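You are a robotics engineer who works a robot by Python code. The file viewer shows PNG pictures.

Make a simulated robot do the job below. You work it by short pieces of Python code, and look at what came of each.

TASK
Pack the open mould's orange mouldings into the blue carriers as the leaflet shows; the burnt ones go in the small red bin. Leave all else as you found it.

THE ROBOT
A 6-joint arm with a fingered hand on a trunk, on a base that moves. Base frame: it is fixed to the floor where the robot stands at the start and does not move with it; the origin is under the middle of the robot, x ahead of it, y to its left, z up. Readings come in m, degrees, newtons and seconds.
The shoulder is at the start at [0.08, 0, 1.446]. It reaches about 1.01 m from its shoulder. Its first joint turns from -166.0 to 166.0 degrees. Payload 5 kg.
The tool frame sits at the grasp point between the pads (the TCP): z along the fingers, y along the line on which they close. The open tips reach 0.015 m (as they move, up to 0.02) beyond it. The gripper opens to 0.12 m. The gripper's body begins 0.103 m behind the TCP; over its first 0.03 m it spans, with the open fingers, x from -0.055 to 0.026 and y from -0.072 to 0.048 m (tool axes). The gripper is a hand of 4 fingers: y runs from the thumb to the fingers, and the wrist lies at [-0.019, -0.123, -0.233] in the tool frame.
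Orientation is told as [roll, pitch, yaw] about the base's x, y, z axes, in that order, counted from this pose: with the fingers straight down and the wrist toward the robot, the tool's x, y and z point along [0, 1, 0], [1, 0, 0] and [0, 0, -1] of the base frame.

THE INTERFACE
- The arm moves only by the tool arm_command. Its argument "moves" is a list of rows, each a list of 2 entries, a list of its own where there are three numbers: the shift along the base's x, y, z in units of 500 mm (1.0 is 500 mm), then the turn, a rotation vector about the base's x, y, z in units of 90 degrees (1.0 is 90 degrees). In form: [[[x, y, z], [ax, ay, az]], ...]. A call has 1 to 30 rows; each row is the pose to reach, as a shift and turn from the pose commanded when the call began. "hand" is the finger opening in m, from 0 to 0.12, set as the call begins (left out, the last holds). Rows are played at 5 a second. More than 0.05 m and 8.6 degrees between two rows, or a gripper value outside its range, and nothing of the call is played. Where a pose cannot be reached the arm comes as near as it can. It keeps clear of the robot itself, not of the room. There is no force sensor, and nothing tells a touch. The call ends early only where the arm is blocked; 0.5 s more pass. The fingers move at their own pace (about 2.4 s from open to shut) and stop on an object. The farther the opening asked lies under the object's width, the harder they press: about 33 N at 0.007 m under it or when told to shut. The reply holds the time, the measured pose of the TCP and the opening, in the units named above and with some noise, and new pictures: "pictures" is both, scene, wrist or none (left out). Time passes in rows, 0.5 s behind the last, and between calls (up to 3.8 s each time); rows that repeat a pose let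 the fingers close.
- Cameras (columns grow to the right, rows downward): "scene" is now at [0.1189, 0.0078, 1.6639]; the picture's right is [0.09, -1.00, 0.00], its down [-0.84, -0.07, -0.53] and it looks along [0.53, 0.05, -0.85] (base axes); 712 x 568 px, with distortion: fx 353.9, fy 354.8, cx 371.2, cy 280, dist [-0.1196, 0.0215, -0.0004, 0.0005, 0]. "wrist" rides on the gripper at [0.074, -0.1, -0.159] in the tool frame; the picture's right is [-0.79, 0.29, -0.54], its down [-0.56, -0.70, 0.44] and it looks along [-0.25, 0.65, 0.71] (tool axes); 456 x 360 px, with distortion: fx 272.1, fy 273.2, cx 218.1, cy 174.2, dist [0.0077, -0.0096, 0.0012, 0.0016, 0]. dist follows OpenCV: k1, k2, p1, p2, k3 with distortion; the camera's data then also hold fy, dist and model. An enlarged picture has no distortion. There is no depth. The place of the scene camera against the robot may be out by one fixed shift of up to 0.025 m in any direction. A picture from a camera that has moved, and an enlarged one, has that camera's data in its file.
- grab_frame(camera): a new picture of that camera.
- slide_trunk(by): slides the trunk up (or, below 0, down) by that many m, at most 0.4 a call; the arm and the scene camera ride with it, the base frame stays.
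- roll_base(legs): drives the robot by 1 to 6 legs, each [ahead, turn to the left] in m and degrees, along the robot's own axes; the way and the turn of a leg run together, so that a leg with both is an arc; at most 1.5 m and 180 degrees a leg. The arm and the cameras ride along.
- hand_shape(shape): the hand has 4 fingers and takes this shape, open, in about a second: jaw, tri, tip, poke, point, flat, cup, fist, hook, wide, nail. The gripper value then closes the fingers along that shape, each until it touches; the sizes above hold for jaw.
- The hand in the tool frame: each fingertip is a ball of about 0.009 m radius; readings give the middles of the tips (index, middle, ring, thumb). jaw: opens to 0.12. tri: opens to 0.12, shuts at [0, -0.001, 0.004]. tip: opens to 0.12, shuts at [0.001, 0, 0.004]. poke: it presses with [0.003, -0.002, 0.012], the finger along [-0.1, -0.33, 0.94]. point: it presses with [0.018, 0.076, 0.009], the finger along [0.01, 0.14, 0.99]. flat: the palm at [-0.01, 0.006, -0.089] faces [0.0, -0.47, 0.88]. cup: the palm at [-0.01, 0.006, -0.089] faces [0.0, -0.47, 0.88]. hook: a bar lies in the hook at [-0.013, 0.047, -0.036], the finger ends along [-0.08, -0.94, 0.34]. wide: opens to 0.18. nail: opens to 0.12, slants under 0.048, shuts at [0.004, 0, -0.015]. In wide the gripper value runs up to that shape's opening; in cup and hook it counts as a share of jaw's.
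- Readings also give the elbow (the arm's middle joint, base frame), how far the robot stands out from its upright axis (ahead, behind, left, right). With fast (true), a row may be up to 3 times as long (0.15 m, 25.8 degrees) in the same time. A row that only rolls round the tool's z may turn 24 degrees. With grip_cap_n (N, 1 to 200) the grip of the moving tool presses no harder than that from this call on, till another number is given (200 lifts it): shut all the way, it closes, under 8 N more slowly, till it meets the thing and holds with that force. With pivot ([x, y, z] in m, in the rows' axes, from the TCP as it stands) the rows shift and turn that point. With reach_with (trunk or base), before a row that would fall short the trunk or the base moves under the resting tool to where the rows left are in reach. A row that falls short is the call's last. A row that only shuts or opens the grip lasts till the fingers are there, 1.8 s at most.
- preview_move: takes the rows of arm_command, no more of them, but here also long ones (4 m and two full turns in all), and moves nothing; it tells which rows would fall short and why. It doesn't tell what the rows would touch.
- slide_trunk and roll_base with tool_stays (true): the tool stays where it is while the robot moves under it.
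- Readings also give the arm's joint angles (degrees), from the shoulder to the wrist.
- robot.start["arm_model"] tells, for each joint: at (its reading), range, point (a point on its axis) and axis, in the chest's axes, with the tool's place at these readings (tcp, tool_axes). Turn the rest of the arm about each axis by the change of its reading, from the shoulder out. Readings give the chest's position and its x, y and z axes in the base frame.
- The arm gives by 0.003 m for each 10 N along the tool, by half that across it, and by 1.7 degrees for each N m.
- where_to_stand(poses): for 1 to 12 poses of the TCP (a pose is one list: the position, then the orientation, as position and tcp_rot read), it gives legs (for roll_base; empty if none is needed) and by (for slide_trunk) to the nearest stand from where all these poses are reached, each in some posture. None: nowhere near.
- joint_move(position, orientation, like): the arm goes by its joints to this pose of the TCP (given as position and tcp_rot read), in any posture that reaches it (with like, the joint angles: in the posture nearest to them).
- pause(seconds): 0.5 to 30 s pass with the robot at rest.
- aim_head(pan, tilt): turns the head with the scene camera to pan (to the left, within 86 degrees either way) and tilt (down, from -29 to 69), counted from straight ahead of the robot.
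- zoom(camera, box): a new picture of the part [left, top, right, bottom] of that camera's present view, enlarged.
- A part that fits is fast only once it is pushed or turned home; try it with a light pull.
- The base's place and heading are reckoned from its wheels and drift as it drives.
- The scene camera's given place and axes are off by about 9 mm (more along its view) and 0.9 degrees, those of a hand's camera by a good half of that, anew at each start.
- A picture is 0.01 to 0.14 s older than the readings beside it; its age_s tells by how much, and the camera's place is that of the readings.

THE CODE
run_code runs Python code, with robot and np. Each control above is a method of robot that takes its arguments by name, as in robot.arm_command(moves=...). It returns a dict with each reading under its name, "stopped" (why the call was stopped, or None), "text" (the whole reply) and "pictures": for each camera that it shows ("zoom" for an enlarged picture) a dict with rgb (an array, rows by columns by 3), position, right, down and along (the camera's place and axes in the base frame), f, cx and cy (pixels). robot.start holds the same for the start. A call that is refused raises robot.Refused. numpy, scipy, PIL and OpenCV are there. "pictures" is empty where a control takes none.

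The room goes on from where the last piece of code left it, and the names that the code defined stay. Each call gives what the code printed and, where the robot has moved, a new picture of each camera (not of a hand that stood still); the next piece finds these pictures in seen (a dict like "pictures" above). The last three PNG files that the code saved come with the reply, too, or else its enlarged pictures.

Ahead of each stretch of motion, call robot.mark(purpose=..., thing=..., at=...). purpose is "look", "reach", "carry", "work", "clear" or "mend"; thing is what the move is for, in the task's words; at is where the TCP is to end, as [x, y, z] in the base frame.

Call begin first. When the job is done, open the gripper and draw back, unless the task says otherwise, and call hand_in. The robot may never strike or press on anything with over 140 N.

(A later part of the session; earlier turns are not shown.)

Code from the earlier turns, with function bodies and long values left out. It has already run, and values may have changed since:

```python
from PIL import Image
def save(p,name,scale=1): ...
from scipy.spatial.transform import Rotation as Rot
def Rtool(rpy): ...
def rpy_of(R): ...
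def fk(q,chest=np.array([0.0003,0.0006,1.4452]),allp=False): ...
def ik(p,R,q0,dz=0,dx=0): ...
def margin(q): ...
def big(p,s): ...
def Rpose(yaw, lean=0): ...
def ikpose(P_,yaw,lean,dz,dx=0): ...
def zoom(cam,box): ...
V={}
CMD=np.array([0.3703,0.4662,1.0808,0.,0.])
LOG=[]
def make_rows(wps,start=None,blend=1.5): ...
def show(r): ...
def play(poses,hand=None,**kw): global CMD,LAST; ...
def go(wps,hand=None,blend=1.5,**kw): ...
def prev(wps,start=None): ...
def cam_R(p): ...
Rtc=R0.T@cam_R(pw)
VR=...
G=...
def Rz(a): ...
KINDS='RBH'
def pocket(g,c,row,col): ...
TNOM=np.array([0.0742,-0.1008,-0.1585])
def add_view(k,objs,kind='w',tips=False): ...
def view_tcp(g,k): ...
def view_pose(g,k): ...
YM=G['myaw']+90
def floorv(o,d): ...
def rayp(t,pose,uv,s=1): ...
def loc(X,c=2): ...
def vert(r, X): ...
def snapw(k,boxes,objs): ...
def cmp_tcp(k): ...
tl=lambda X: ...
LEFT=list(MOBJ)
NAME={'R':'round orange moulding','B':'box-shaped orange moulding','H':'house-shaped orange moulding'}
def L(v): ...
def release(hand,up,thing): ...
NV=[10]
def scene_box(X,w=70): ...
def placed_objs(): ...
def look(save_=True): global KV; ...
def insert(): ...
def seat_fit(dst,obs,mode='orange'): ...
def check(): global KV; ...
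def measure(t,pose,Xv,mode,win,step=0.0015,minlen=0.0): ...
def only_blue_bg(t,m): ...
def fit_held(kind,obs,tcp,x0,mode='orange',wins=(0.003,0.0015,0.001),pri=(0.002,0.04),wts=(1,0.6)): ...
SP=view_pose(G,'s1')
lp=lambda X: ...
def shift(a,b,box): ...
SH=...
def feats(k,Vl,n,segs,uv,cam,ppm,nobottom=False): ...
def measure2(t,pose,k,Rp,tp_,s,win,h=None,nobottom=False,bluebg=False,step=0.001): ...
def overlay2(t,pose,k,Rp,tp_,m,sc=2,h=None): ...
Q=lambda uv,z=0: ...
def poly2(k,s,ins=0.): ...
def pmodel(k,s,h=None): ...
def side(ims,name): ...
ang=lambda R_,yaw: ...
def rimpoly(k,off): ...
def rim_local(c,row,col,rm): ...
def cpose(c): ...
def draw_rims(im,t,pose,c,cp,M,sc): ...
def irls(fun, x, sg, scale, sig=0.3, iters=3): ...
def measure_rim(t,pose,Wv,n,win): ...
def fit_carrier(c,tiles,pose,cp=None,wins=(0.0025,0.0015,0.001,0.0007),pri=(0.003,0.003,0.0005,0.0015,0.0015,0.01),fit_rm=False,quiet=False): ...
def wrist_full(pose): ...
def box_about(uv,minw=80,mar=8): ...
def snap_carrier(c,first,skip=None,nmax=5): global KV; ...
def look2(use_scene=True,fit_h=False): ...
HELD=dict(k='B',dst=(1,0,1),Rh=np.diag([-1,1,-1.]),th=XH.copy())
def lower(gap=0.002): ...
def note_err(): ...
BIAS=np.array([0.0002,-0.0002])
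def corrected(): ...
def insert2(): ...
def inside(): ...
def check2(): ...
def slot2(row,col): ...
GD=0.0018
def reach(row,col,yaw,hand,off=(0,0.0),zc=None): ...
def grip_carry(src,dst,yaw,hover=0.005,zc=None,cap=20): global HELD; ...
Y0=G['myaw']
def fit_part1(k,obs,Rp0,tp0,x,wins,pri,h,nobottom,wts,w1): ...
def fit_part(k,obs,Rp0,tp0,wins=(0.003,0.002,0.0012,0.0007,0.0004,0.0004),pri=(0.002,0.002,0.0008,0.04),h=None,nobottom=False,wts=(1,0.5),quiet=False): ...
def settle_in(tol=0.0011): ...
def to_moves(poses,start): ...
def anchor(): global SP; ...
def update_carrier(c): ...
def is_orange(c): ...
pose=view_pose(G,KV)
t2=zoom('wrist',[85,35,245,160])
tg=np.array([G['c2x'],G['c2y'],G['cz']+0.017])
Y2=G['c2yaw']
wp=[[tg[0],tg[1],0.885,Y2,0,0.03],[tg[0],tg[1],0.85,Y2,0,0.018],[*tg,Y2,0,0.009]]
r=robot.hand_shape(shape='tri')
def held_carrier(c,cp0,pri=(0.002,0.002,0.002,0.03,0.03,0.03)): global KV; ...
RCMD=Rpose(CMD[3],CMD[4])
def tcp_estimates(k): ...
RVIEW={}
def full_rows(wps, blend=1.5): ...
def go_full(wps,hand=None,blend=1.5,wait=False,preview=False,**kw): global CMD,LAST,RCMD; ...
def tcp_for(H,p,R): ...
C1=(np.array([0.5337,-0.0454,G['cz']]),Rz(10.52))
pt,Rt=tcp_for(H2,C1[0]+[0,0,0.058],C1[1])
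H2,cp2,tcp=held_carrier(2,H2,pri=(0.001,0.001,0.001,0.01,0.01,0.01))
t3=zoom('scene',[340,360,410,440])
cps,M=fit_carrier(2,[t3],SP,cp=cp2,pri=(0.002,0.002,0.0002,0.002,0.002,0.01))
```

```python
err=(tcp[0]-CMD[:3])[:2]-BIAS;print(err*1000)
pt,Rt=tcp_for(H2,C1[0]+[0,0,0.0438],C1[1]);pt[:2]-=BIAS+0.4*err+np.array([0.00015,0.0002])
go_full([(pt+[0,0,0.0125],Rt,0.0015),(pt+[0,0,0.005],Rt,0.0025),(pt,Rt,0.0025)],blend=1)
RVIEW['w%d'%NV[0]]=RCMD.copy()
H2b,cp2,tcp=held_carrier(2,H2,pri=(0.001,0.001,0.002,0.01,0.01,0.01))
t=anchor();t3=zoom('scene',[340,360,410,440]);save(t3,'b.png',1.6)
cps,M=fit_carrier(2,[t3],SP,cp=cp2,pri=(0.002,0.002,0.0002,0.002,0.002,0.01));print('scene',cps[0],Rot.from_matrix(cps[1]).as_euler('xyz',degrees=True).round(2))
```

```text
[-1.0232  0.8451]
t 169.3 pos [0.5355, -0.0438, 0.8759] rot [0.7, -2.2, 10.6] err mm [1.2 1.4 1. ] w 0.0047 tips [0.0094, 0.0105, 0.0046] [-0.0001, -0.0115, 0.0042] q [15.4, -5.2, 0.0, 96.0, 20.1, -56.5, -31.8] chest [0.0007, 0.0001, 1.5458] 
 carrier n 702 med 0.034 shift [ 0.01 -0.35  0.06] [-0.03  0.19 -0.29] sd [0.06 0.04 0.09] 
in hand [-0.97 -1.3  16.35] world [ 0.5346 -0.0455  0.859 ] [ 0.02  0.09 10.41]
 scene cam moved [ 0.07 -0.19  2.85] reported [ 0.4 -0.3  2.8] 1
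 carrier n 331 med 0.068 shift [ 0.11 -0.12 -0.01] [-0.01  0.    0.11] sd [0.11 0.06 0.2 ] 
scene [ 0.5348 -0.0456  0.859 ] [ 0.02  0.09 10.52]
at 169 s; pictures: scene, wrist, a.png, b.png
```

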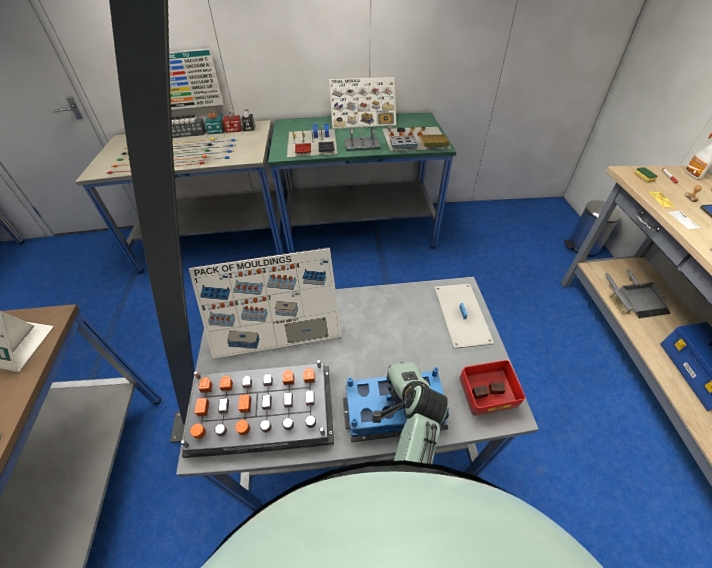

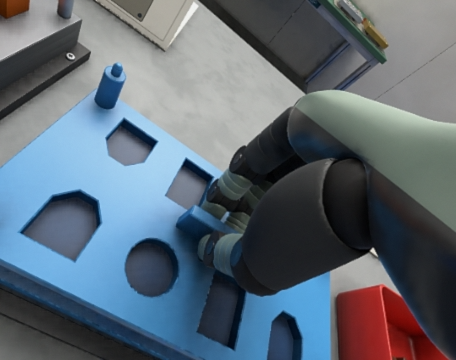

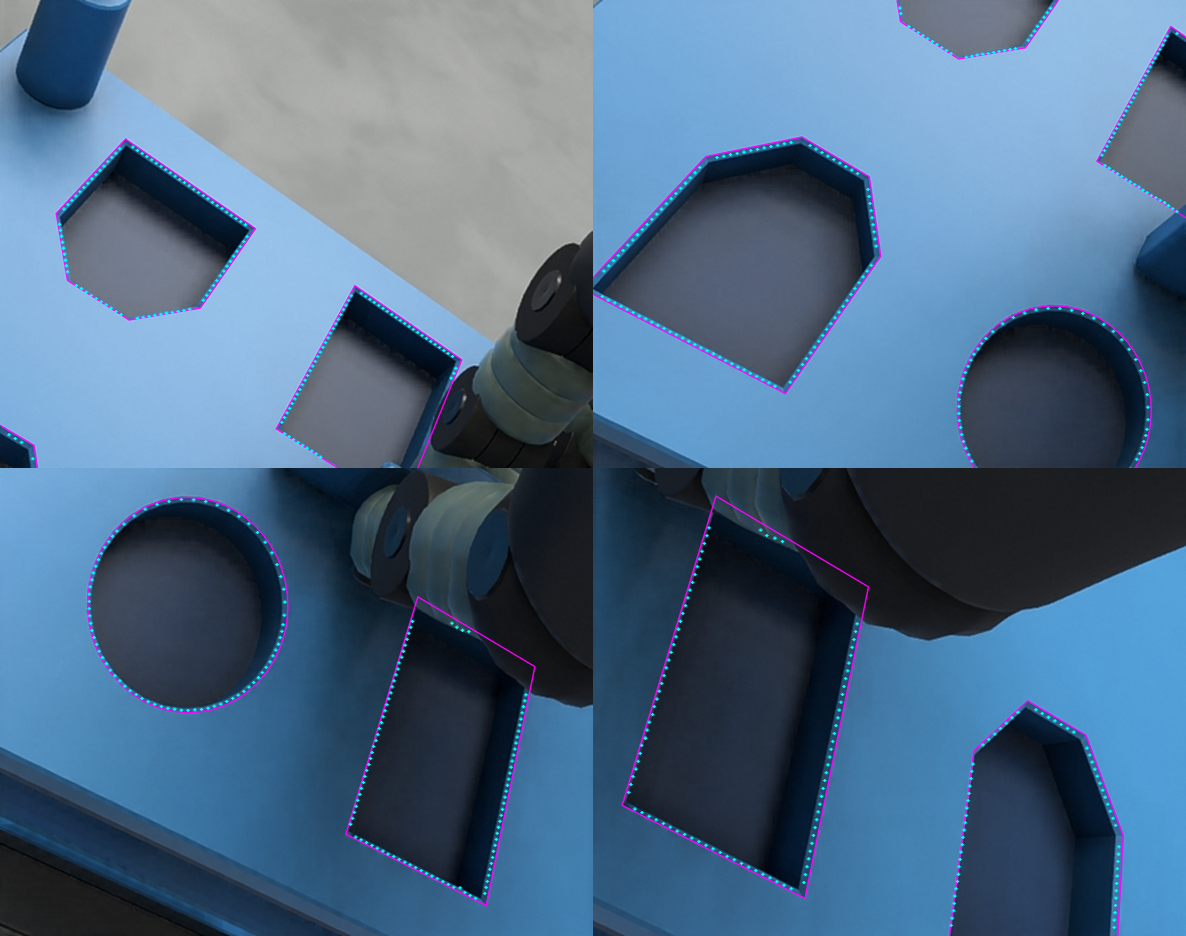

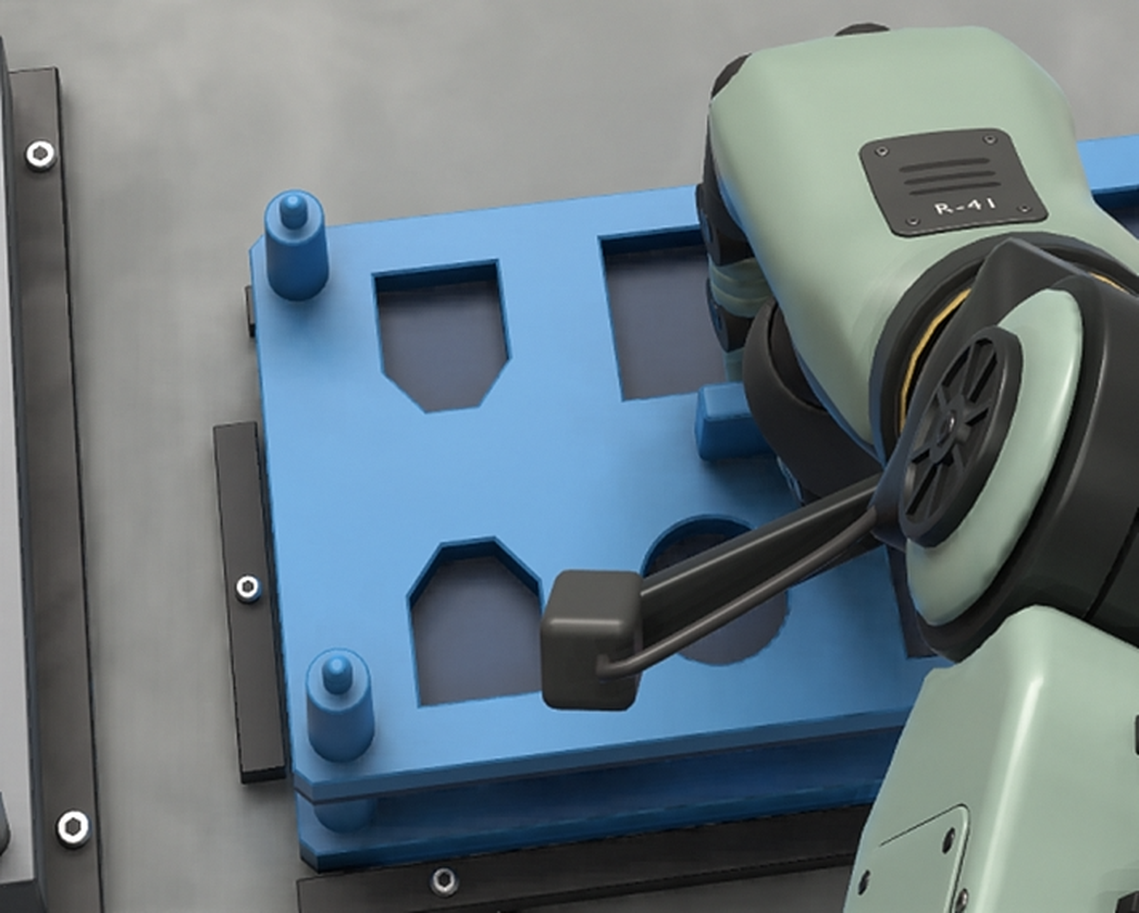

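```python
robot.mark(purpose='clear',thing='second blue carrier',at=L(CMD[:3]+[0,0,0.052]))
go_full([(CMD[:3]+[0,0,0.015],RCMD,0.012),(CMD[:3]+[0,0,0.052],Rpose(10.5),0.03)],hand=0.03,wait=True,blend=1)
CMD[3]=10.5
G['c2x'],G['c2y'],G['c2z'],G['c2yaw']=0.5346,-0.0455,0.8588,10.48
RVIEW['w%d'%NV[0]]=RCMD.copy()
pose,tcp=snap_carrier(2,[20,150,190,284]);cp,M=fit_carrier(2,V[KV],pose,pri=(0.003,0.003,0.003,0.01,0.01,0.01))
ZV=0.934
def reach(row,col,yaw,hand,off=(0,0.0),stop=False,preview=False):
    tg=slot2(row,col)+Rpose(yaw)@np.array([off[0],off[1],0]);tg[2]-=GD;tg[:2]-=BIAS
    wps=[];f=np.clip((0.12-CMD[1])/(tg[1]-CMD[1]),0.15,1)
    for ff,z in ([(0.3*f,0.927),(f,0.927)]): wps.append([CMD[0]+ff*(tg[0]-CMD[0]),CMD[1]+ff*(tg[1]-CMD[1]),z,CMD[3]+ff*(yaw-CMD[3]),0])
    wps+=[[tg[0],tg[1],0.908,yaw,0],[tg[0],tg[1],0.888,yaw,0,0.022]]
    if not stop: wps+=[[*tg,yaw,0,0.011]]
    if preview: return prev(wps)
    robot.mark(purpose='reach',thing=NAME[KINDS[row]],at=L(tg))
    go(wps,hand=hand);return tg
def carry_wps(start,tg,yaw,col):
    wps=[[start[0],start[1],start[2]+0.02,start[3],0,0.012],[start[0],start[1],0.915,start[3],0,0.028]]
    def at(y,z): f=(y-start[1])/(tg[1]-start[1]);return [start[0]+f*(tg[0]-start[0]),y,z,start[3]+f*(yaw-start[3]),0]
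    wps.append(at(0.15,ZV))
    if col in (0,3): wps.append([tg[0],tg[1],ZV,yaw,0])
    else: wps+=[at(0.035,ZV-0.003),[tg[0],tg[1],0.918,yaw,0]]
    return wps+[[tg[0],tg[1],tg[2]+0.016,yaw,0,0.022],[tg[0],tg[1],tg[2]+0.003,yaw,0,0.012],[*tg,yaw,0,0.003]]
def grip_carry(src,dst,yaw,hover=0.007,cap=20):
    global HELD
    k,c,pyaw=pocket(G,*dst);Rt=Rpose(CMD[3])
    th=(slot2(*src)-CMD[:3]-np.r_[BIAS,0])@Rt;th[1]=0.0;th[2]=-0.0019
    HELD=dict(k=k,dst=dst,src=src,Rh=Rt.T@Rz(G['myaw']),th=th)
    tg=c+[0,0,SH['h']+hover]-Rpose(yaw)@th;tg[:2]-=BIAS
    wps=carry_wps(CMD,tg,yaw,dst[2]);ps=make_rows(wps)
    if len(ps)>30: ps=ps[np.round(np.linspace(0,len(ps)-1,30)).astype(int)]
    tx=robot.preview_move(moves=to_moves(ps,CMD))['text'];assert tx.startswith('every row'),tx
    play([CMD],hand=0.0,grip_cap_n=cap)
    assert LAST['width']>0.018
    robot.mark(purpose='carry',thing=NAME[k],at=L(tg-[0,0,hover+0.007]))
    go(wps);LEFT.remove(('m',)+tuple(src))
reach(1,0,YM,0.036,preview=True)
for src,dst,y0,y1 in [((1,0),(2,0,2),YM,100.5),((0,0),(2,0,1),YM,100.5),((2,0),(2,0,0),Y0,10.5),((2,1),(2,0,3),Y0,10.5),((0,2),(2,1,2),YM,100.5),((1,2),(2,1,1),YM,100.5),((2,4),(2,1,0),YM,-79.5),((2,5),(2,1,3),YM,-79.5)]:
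    st=np.r_[slot2(*src)-[0,0,GD],y0,0];tg=pocket(G,*dst)[1]+[0,0,0.0285];ps=make_rows(carry_wps(st,tg,y1,dst[2]),st)
    q,m=ikpose(st[:3],y0,0,0.1005);ms_=[m]
    for p in ps: q,e=ik(p[:3],Rpose(p[3]),q,0.1005);ms_.append(margin(q) if e<1e-3 else -99)
    print(src,dst,len(ps),round(min(ms_),1))
```

```text
t 171.7 pos [0.5336, -0.0438, 0.9272] rot [-0.3, -0.2, 10.5] err mm [-0.7  1.4  0.3] w 0.0298 tips [0.0117, 0.0243, 0.0048] [-0.0002, -0.0258, 0.0042] q [14.4, -4.7, 0.0, 104.9, 16.0, -66.4, -26.9] chest [0.0005, 0.0002, 1.5457] 
 carrier n 836 med 0.033 shift [-0.03  0.03  0.51] [-0.01  0.07  0.05] sd [0.07 0.03 0.11] 
17 every row is in reach
fingertips at the last pose, as now bent (base frame): [[0.452, 0.51, 0.862], [0.475, 0.514, 0.863], [0.502, 0.487, 0.933], [0.473, 0.463, 0.863]]
(1, 0) (2, 0, 2) 20 3.4
(0, 0) (2, 0, 1) 19 4.9
(2, 0) (2, 0, 0) 19 33.4
(2, 1) (2, 0, 3) 21 38.1
(0, 2) (2, 1, 2) 18 8.8
(1, 2) (2, 1, 1) 16 10.5
(2, 4) (2, 1, 0) 30 13.4
(2, 5) (2, 1, 3) 30 26.4
at 172 s; pictures: scene, wrist, 413_zoom.png, 414_zoom.png, 415_zoom.png
```

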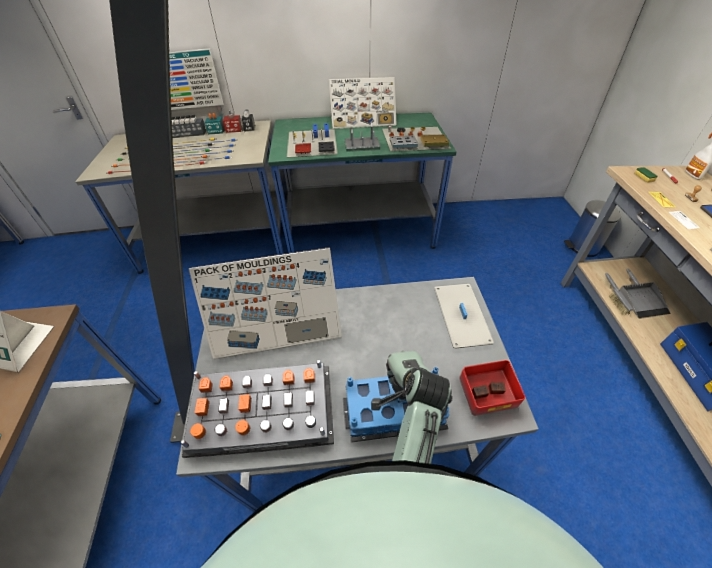

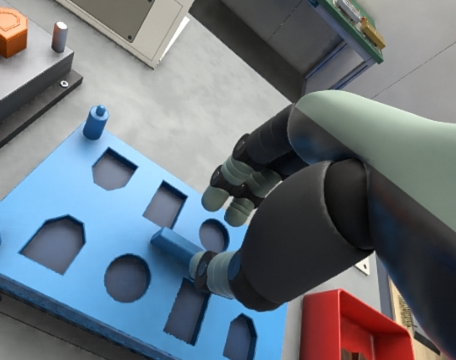

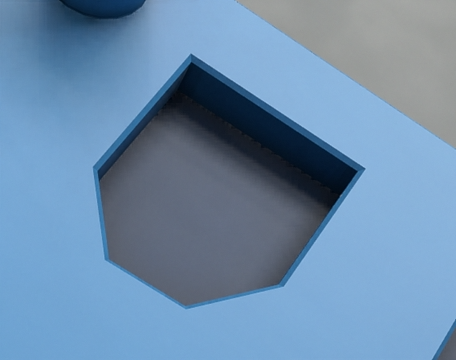

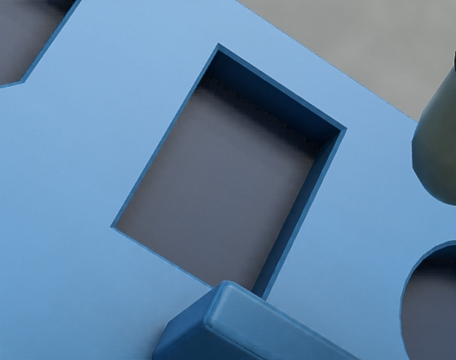

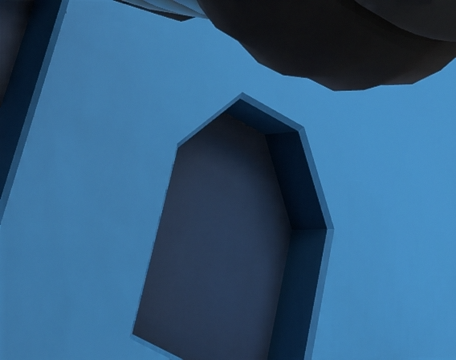

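```python
G['c2z']=0.859
robot.mark(purpose='reach',thing=NAME['B'],at=L(slot2(1,0)))
r=robot.hand_shape(shape='tip');print(r['fingertips'],r['position'])
tg=reach(1,0,YM,0.044,stop=True)
gap=LAST['fingertips'][0][1]-LAST['fingertips'][3][1]-0.018;print('gap',gap,LAST['fingertips'])
if gap>0.033:
    go([[*tg,YM,0,0.011]])
    update_carrier(2)
    grip_carry((1,0),(2,0,2),G['c2yaw']+90)
    look2();note_err()
```

```text
[[0.0014, 0.0668, 0.0035], [-0.0127, -0.004, -0.0526], [-0.0325, -0.0085, -0.0659], [-0.0008, -0.0692, 0.0031]] [0.5339, -0.0438, 0.927]
t 176.1 pos [0.4686, 0.4896, 0.8899] rot [0.1, 0.0, 100.6] err mm [0.2 0.8 1.9] w 0.0457 tips [0.0001, 0.0307, 0.0035] [0.0006, -0.0323, 0.0027] q [-40.8, 30.4, 0.0, 50.4, 35.1, -64.8, -70.5] chest [0.0003, 0.0, 1.5458] 
gap 0.045 [[0.0001, 0.0307, 0.0035], [-0.0106, -0.0042, -0.0548], [-0.0325, -0.0085, -0.0659], [0.0006, -0.0323, 0.0027]]
t 177.3 pos [0.4673, 0.4873, 0.8667] rot [0.1, 0.0, 100.5] err mm [-1.1 -1.5 -0.3] w 0.0457 tips [0.0001, 0.0307, 0.0035] [0.0006, -0.0323, 0.0027] q [-40.8, 31.7, 0.0, 44.4, 36.6, -60.9, -73.6] chest [0.0004, 0.0004, 1.5458] 
 scene cam moved [-0.    0.02  2.81] reported [0.  0.  2.8] 1
 carrier n 740 med 0.05 shift [ 0.04 -0.2   0.  ] [-0.    0.    0.05] sd [0.04 0.03 0.05] 
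 carrier at 0.5346 -0.0457 10.53
t 179.0 pos [0.4674, 0.4875, 0.8664] rot [0.0, 0.0, 100.5] err mm [-1.  -1.3 -0.6] w 0.0273 tips [0.0012, 0.0206, 0.0042] [-0.0001, -0.0203, 0.0027] q [-40.8, 31.7, 0.0, 44.3, 36.6, -60.8, -73.7] chest [0.0005, 0.0005, 1.5457] 
t 183.2 pos [0.5043, -0.081, 0.8875] rot [0.1, -0.1, 100.5] err mm [-0.  -0.4  0. ] w 0.0253 tips [0.0012, 0.0206, 0.0042] [0.0011, -0.0195, 0.0027] q [23.0, 18.8, 0.0, 68.7, 31.7, -107.4, -119.2] chest [0.0004, 0.0, 1.5458] 
 carrier n 322 med 0.019 shift [ 0.03 -0.04 -0.63] [-0.04 -0.01 -0.07] sd [0.08 0.09 0.14] 
 part n [[72, 32, 59]] med 0.022 scores [148, 148, 148, 148, 148] sd [0.06 0.14 0.2 ]
 in hand [-0.82  1.43 -1.87] to pocket mm [ 0.25 -1.47 -7.27] yaw -0.2 tilt [-1.04  0.68]
 true-cmd [-0.46  0.19  0.31] {'read': [0.4, -0.6, -0.3], 'fk': [-0.1, 0.0, -1.2], 'cam': [-0.7, 0.6, -0.7]}
at 183 s; pictures: scene, wrist, a.png, b.png
```

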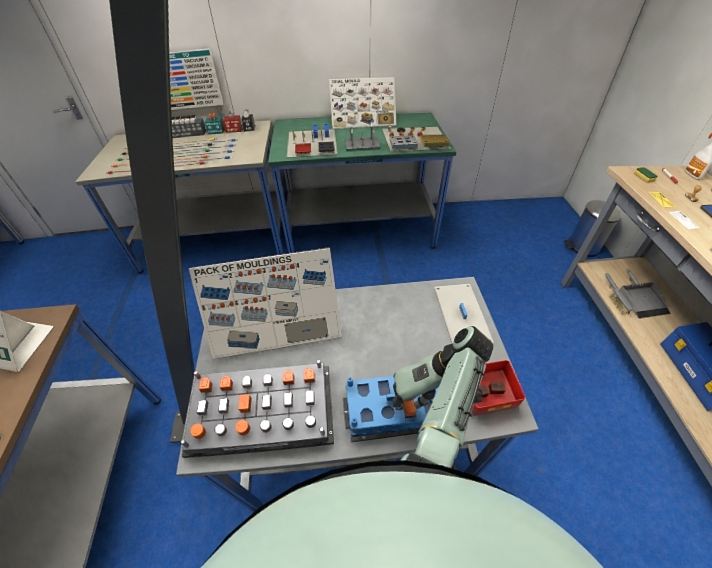

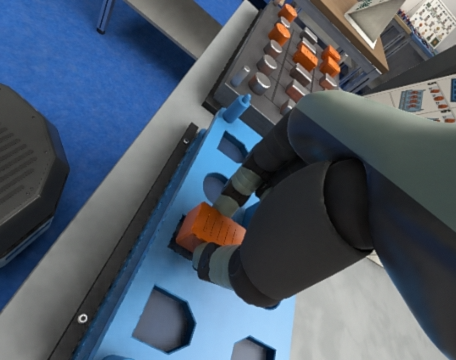

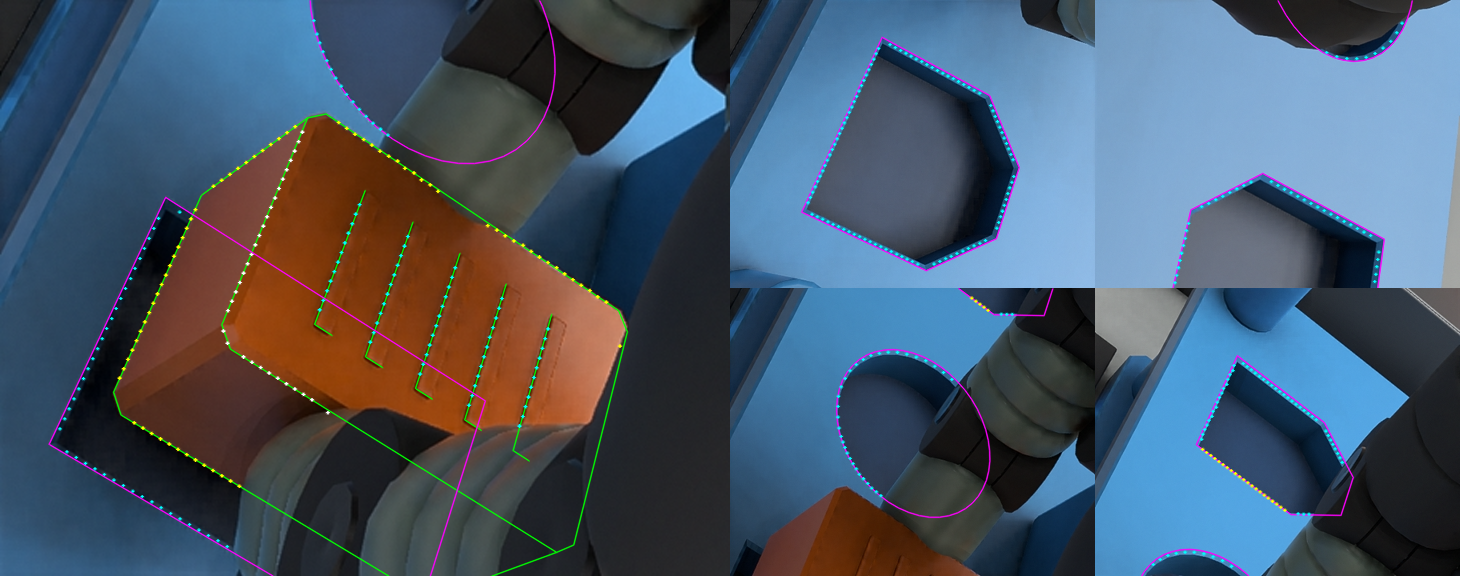

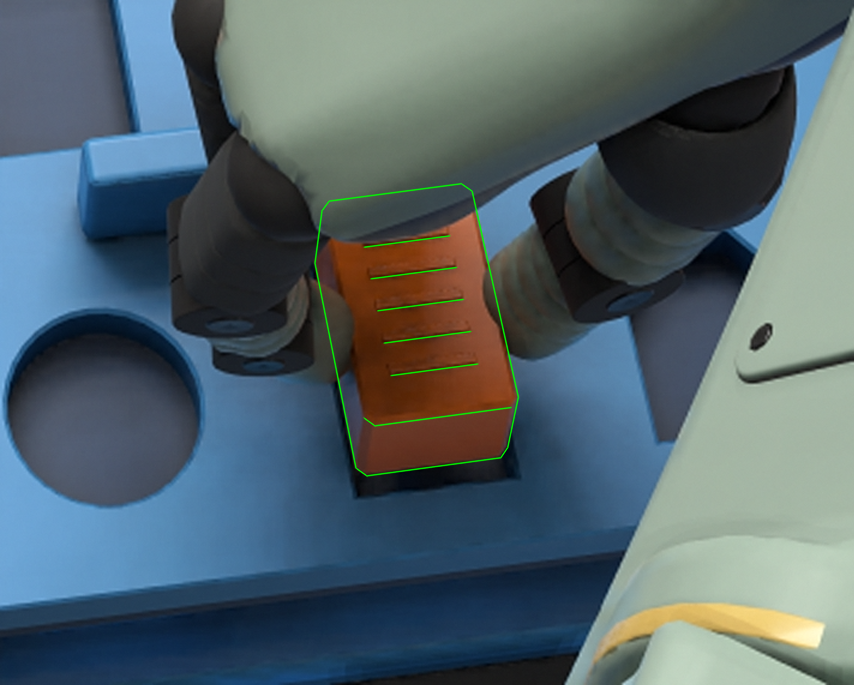

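```python
_go=go
def go(wps,hand=None,blend=1.5,**kw):
    ps=make_rows(wps,blend=blend);pp=ps if len(ps)<=30 else ps[np.round(np.linspace(0,len(ps)-1,30)).astype(int)]
    tx=robot.preview_move(moves=to_moves(pp,CMD))['text'];assert tx.startswith('every row'),tx
    return play(ps,hand,**kw)
assert settle_in()
release(0.033,0.04,NAME['B'])
assert check2()
reach(0,0,YM,0.041,off=(0.0003,0))
grip_carry((0,0),(2,0,1),G['c2yaw']+90)
look2();note_err()
```

```text
t 183.9 pos [0.5034, -0.081, 0.8825] rot [0.1, -0.1, 100.5] err mm [-0.8  0.8  0.3] w 0.0253 tips [0.0012, 0.0206, 0.0042] [0.0011, -0.0195, 0.0027] q [23.1, 19.0, 0.0, 67.6, 31.5, -106.6, -119.8] chest [0.0006, 0.0, 1.5457] 
 carrier n 313 med 0.014 shift [-0.26 -0.08 -0.15] [-0.02 -0.01 -0.11] sd [0.09 0.09 0.14] 
 part n [[72, 32, 59]] med 0.025 scores [147, 147, 147, 147, 147] sd [0.06 0.14 0.2 ]
 in hand [-0.82  1.44 -1.86] to pocket mm [ 0.23 -0.51 -1.95] yaw -0.18 tilt [-1.03  0.69]
 true-cmd [-0.31  0.48  0.26] {'read': [-0.5, 0.3, 0.0], 'fk': [0.5, -0.2, -0.8], 'cam': [-1.4, 0.0, 0.5]}
 bottom ends -7.7 mm from the rim
t 185.4 pos [0.5046, -0.0808, 0.8734] rot [0.2, 0.1, 100.1] err mm [0.5 1.1 0.9] w 0.0254 tips [0.0012, 0.0206, 0.0042] [0.0012, -0.0206, 0.0034] q [23.1, 19.3, 0.0, 65.5, 31.4, -104.9, -120.4] chest [0.0005, 0.0001, 1.5458] 
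 part n [[36, 32, 59]] med 0.024 scores [111, 110, 110, 110, 110] sd [0.16 0.24 0.36]
 change in hand mm [ 0.   -0.02  0.09] deg [0.  0.1 0. ]
t 187.3 pos [0.5046, -0.0822, 0.9117] rot [0.1, 0.1, 100.0] err mm [ 0.5 -0.3 -0.8] w 0.0351 tips [0.0011, 0.0248, 0.0056] [0.0, -0.0261, 0.003] q [23.2, 18.2, 0.0, 73.8, 32.6, -111.0, -116.4] chest [0.0005, 0.0001, 1.5457] 
 scene cam moved [ 0.02 -0.14  2.79] reported [ 0.1 -0.4  2.8] 1
 carrier n 418 med 0.053 shift [ 0.03 -0.    0.  ] [-0.  0. -0.] sd [0.07 0.04 0.05] 
 carrier at 0.5347 -0.0457 10.53
 carrier n 307 med 0.035 shift [-0.05  0.18 -0.76] [-0.03 -0.01  0.01] sd [0.07 0.11 0.18] 
 part n [[44, 44, 56]] med 0.008 scores [65, 139, 139, 139, 63] sd [0.12 0.25 0.47]
 SEAT (2, 0, 2) B top [ 0.2  0.6 14.2] deg [-0.2  0.  -0.2]
t 191.2 pos [0.4009, 0.4767, 0.8678] rot [0.1, 0.0, 100.7] err mm [-0.4  0.4  0.8] w 0.0434 tips [0.0, 0.0291, 0.0047] [-0.0001, -0.0307, 0.0021] q [-44.7, 20.2, 0.0, 63.2, 33.5, -64.9, -65.5] chest [0.0005, 0.0005, 1.5457] 
t 192.3 pos [0.401, 0.4769, 0.8679] rot [0.0, 0.0, 100.7] err mm [-0.3  0.6  0.9] w 0.0326 tips [0.001, 0.0223, 0.0042] [-0.0002, -0.0259, 0.0039] q [-44.7, 20.2, 0.0, 63.2, 33.4, -64.8, -65.5] chest [0.0005, 0.0005, 1.5457] 
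t 196.6 pos [0.4941, -0.0236, 0.8868] rot [0.0, 0.0, 100.7] err mm [ 0.6  0.  -0.7] w 0.0298 tips [0.0014, 0.0228, 0.005] [0.0011, -0.0243, 0.0034] q [17.1, 14.2, 0.0, 75.5, 33.6, -106.0, -113.0] chest [0.0005, 0.0002, 1.5457] 
 carrier n 199 med 0.046 shift [-0.16 -0.17 -0.07] [-0.   -0.02 -0.1 ] sd [0.12 0.12 0.2 ] 
 part n [[65, 18, 32]] med 0.032 scores [99, 99, 99, 99, 99] sd [0.08 0.16 0.24]
 in hand [-2.12 -0.47 -1.4 ] to pocket mm [-2.13 -0.59 -6.4 ] yaw 0 tilt [-0.17  0.73]
 true-cmd [ 0.76  0.7  -0.12] {'read': [-0.1, -0.7, -0.6], 'fk': [0.5, -0.3, -0.3], 'cam': [-0.2, 1.0, 0.5]}
at 197 s; pictures: scene, wrist, c.png, a.png, b.png
```

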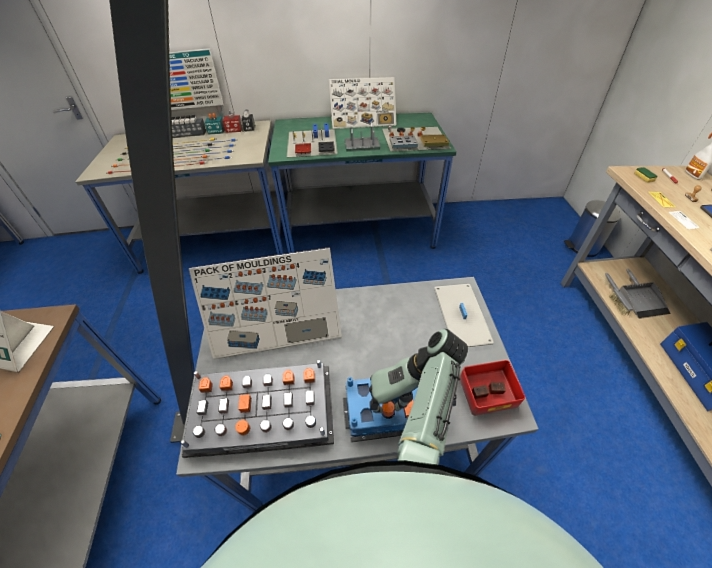

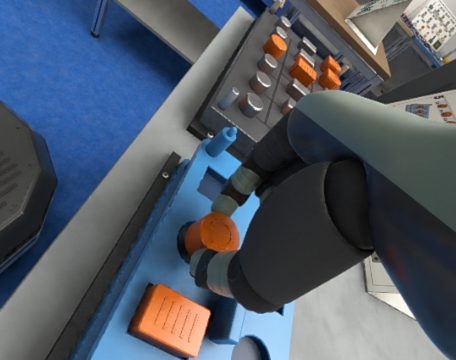

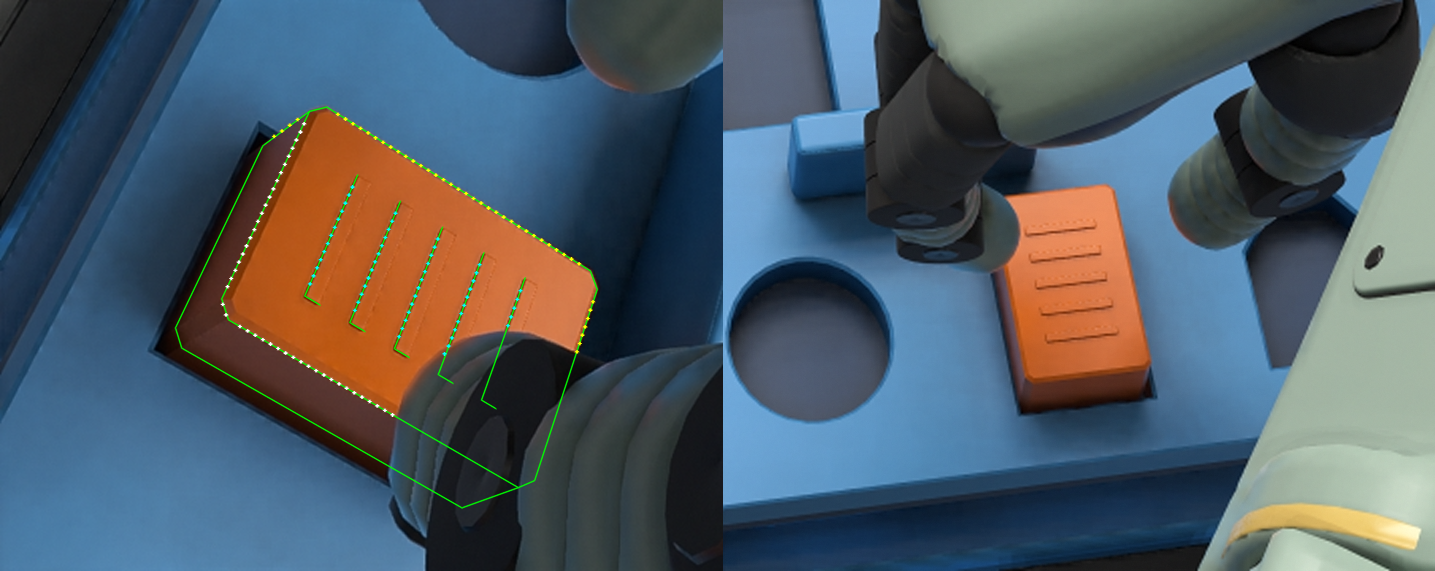

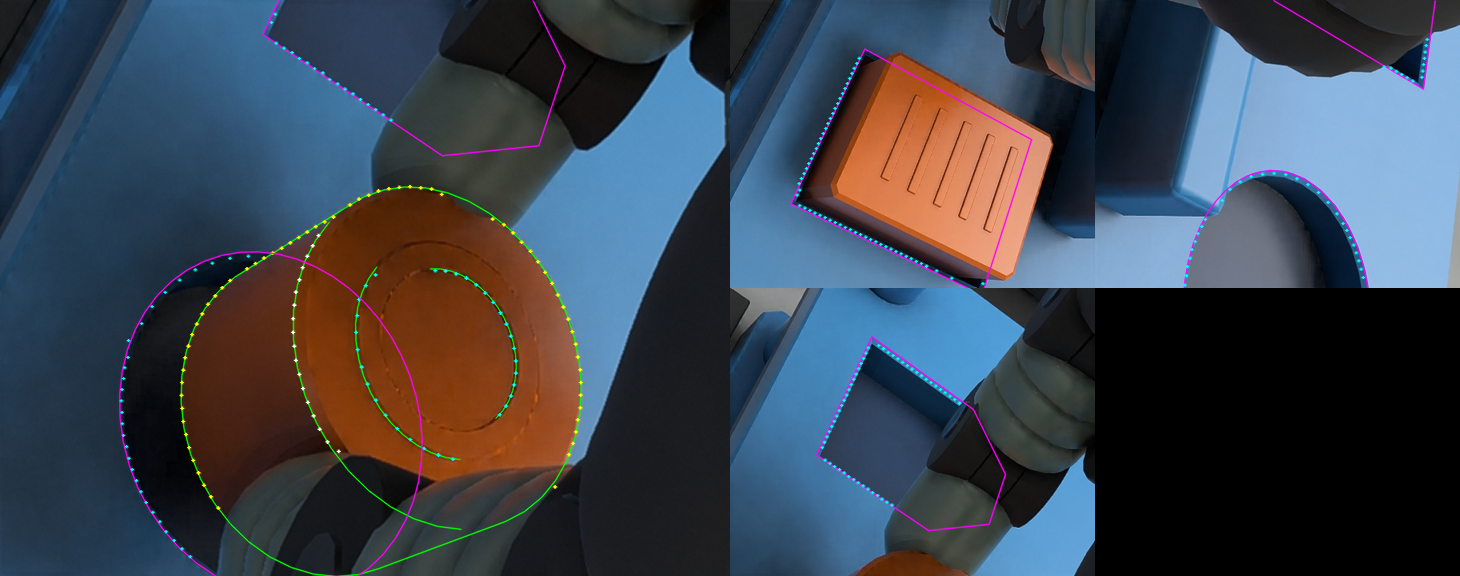

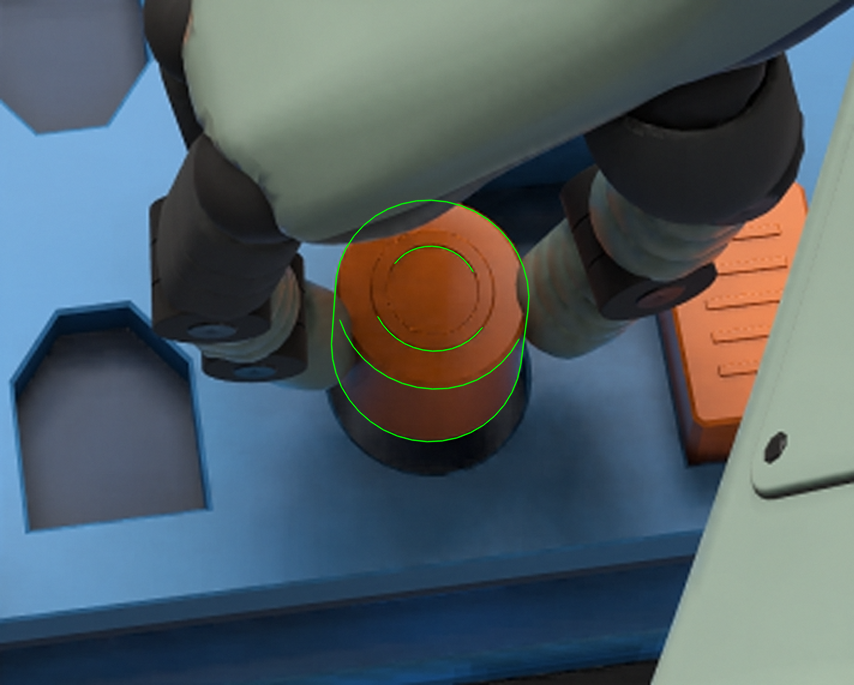

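```python
assert settle_in()
release(0.038,0.04,NAME['R'])
assert check2()
reach(2,0,Y0,0.043,off=(-0.0005,0))
save(zoom('wrist',[140,170,290,288]),'d.png',1.5)
grip_carry((2,0),(2,0,0),G['c2yaw'])
look2(False);note_err()
```

```text
t 197.4 pos [0.4913, -0.0242, 0.884] rot [0.0, 0.0, 100.7] err mm [-0.4 -0.5  0.9] w 0.0298 tips [0.0014, 0.0228, 0.005] [0.0011, -0.0243, 0.0034] q [17.2, 13.9, 0.0, 75.0, 33.5, -105.5, -113.5] chest [0.0005, 0.0001, 1.5457] 
 carrier n 180 med 0.105 shift [-0.65 -0.39  0.13] [-0.01 -0.02 -0.29] sd [0.11 0.22 0.26] 
 part n [[64, 18, 32]] med 0.029 scores [101, 101, 101, 101, 101] sd [0.08 0.16 0.24]
 in hand [-2.12 -0.42 -1.36] to pocket mm [ 0.17 -0.53 -1.67] yaw 0 tilt [-0.12  0.78]
 true-cmd [ 0.36  0.77 -0.4 ] {'read': [-0.7, -1.3, 1.3], 'fk': [-0.5, -0.2, -0.9], 'cam': [-1.0, 0.7, -0.3]}
 bottom ends -7.4 mm from the rim
t 199.1 pos [0.4914, -0.0251, 0.8729] rot [0.0, 0.0, 100.7] err mm [-0.5 -1.5 -1.1] w 0.0299 tips [0.0017, 0.0224, 0.0038] [0.0011, -0.0243, 0.0034] q [17.3, 14.3, 0.0, 72.9, 33.2, -104.1, -114.6] chest [0.0003, 0.0002, 1.5458] 
 part n [[39, 18, 32]] med 0.029 scores [78, 78, 78, 78, 78] sd [0.2  0.3  0.45]
 change in hand mm [ 0.17 -0.26 -0.42] deg [ 0.2 -0.1  0. ]
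t 201.2 pos [0.4918, -0.0243, 0.9139] rot [0.0, 0.0, 100.7] err mm [-0.1 -0.7 -0.1] w 0.0391 tips [0.0019, 0.0282, 0.0052] [0.0007, -0.0291, 0.0022] q [17.3, 13.6, 0.0, 80.8, 34.4, -110.0, -110.5] chest [0.0005, 0.0002, 1.5457] 
 scene cam moved [ 0.01 -0.11  2.79] reported [ 0.1 -0.3  2.8] 1
 carrier n 229 med 0.076 shift [-0.11  0.02 -0.  ] [ 0.    0.   -0.06] sd [0.14 0.07 0.05] 
 carrier at 0.5346 -0.0457 10.47
 carrier n 194 med 0.045 shift [ 0.15 -0.12 -0.18] [-0.02 -0.03 -0.09] sd [0.13 0.13 0.22] 
 part n [[36, 24, 29]] med 0.014 scores [85, 85, 85, 85, 85] sd [0.17 0.37 0.67]
 SEAT (2, 0, 1) R top [ 0.2 -0.8 14.1] deg [-0. -0.  0.]
t 205.0 pos [0.537, 0.5019, 0.8694] rot [0.2, 0.2, 10.6] err mm [1.6 1.1 2.4] w 0.0436 tips [-0.0001, 0.031, 0.0049] [-0.0002, -0.0314, 0.0032] q [-53.5, 32.6, 0.0, 42.9, -31.5, -51.2, 57.7] chest [0.0005, 0.0005, 1.5458] 
t 206.1 pos [0.5368, 0.5017, 0.8692] rot [0.2, 0.2, 10.6] err mm [1.4 0.9 2.2] w 0.0321 tips [0.0016, 0.0233, 0.0037] [-0.0002, -0.0264, 0.0034] q [-53.5, 32.6, 0.0, 43.0, -31.5, -51.2, 57.7] chest [0.0005, 0.0005, 1.5457] 
t 210.4 pos [0.4838, 0.0336, 0.8866] rot [0.2, 0.2, 10.6] err mm [ 0.6  0.6 -0.9] w 0.0301 tips [0.0007, 0.0232, 0.0051] [0.0012, -0.0254, 0.0027] q [1.8, -13.1, 0.0, 106.2, 8.9, -57.2, -14.8] chest [0.0005, 0.0002, 1.5457] 
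 carrier n 267 med 0.018 shift [-0.25 -0.15 -0.37] [ 0.01 -0.01 -0.01] sd [0.15 0.11 0.17] 
 part n [[73, 0, 48]] med 0.036 scores [99, 99, 99, 99, 99] sd [0.15 0.08 0.22]
 in hand [ 0.15 -0.57  0.15] to pocket mm [-0.04  0.01 -5.11] yaw 0.23 tilt [ 0.23 -0.23]
 true-cmd [0.68 0.13 0.16] {'read': [-0.1, 0.4, -1.1], 'fk': [-0.0, -0.2, -0.6], 'cam': [-0.2, -0.7, 0.4]}
at 210 s; pictures: scene, wrist, c.png, d.png, a.png
```

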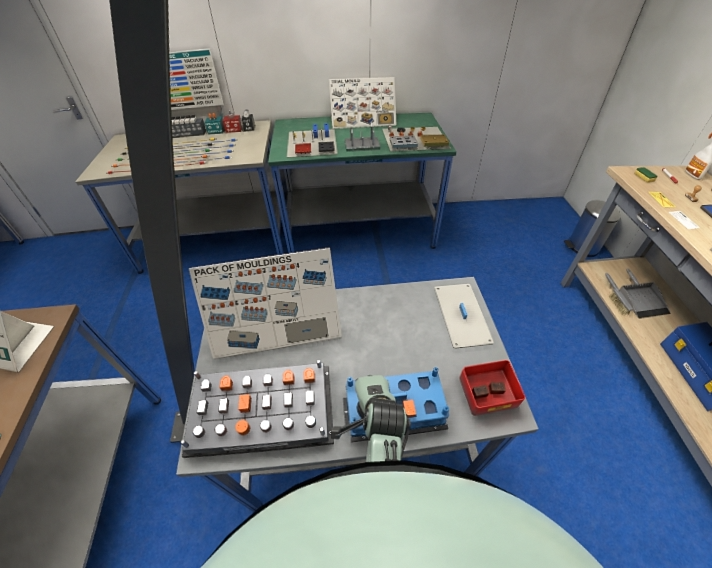

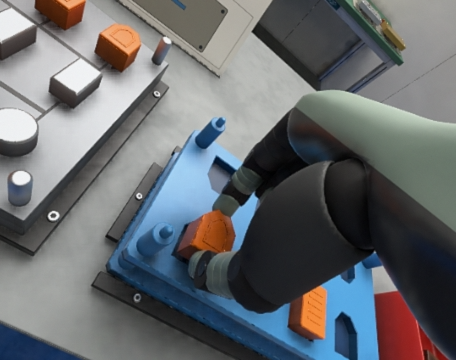

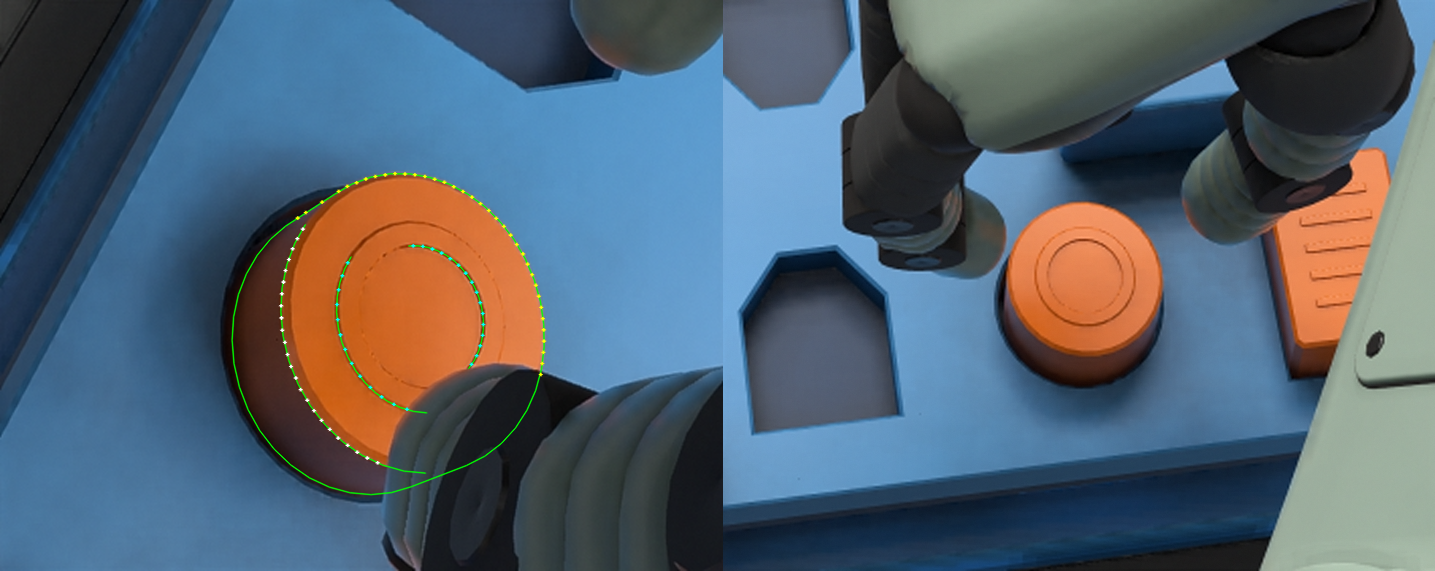

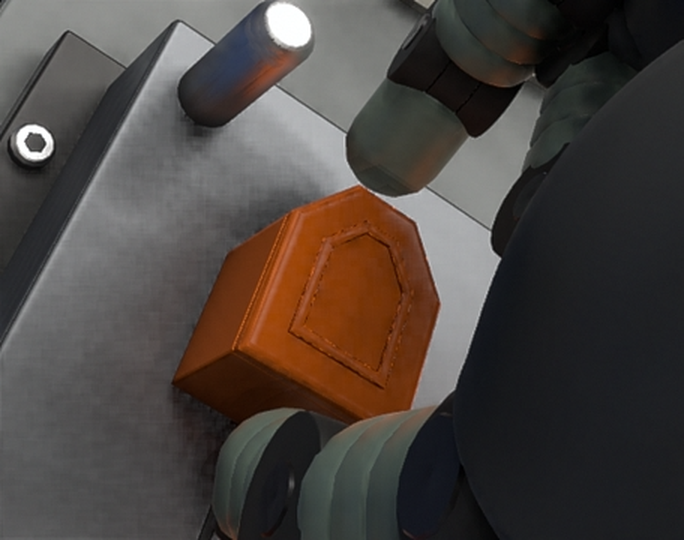

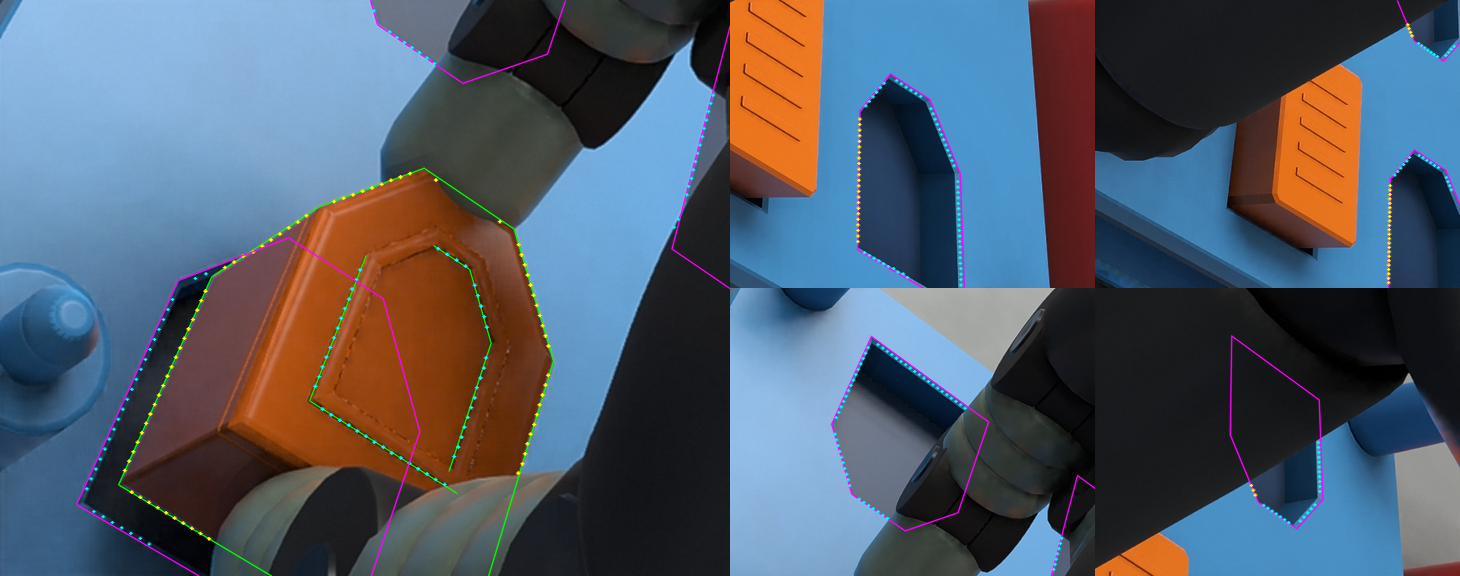

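```python
assert settle_in()
release(0.042,0.04,NAME['H'])
assert check2()
GD=0.0028
reach(2,1,Y0,0.042,off=(-0.0005,0))
GD=0.002
grip_carry((2,1),(2,0,3),G['c2yaw'])
look2();note_err()
```

```text
t 211.3 pos [0.4851, 0.0351, 0.8847] rot [0.2, 0.1, 10.6] err mm [1.6 1.8 0.3] w 0.0301 tips [0.0007, 0.0232, 0.0051] [0.0012, -0.0254, 0.0027] q [1.7, -12.9, 0.0, 105.6, 8.9, -56.8, -14.7] chest [0.0006, 0.0002, 1.5457] 
 carrier n 257 med 0.026 shift [-0.45  0.09 -0.5 ] [0.04 0.   0.01] sd [0.15 0.12 0.17] 
 part n [[73, 0, 48]] med 0.026 scores [100, 100, 100, 100, 100] sd [0.14 0.08 0.22]
 in hand [ 0.06 -0.45  0.36] to pocket mm [-1.69 -0.47 -2.37] yaw 0.2 tilt [ 0.3  -0.25]
 true-cmd [1.92 0.42 0.8 ] {'read': [-0.3, 1.4, -0.5], 'fk': [-0.1, -0.1, -0.7], 'cam': [0.6, -0.5, 0.0]}
NOT INSERTED
Traceback (most recent call last):
  File "code74", line 2, in <module>
    assert settle_in()
           ~~~~~~~~~^^
AssertionError
at 211 s; pictures: scene, wrist, a.png
```

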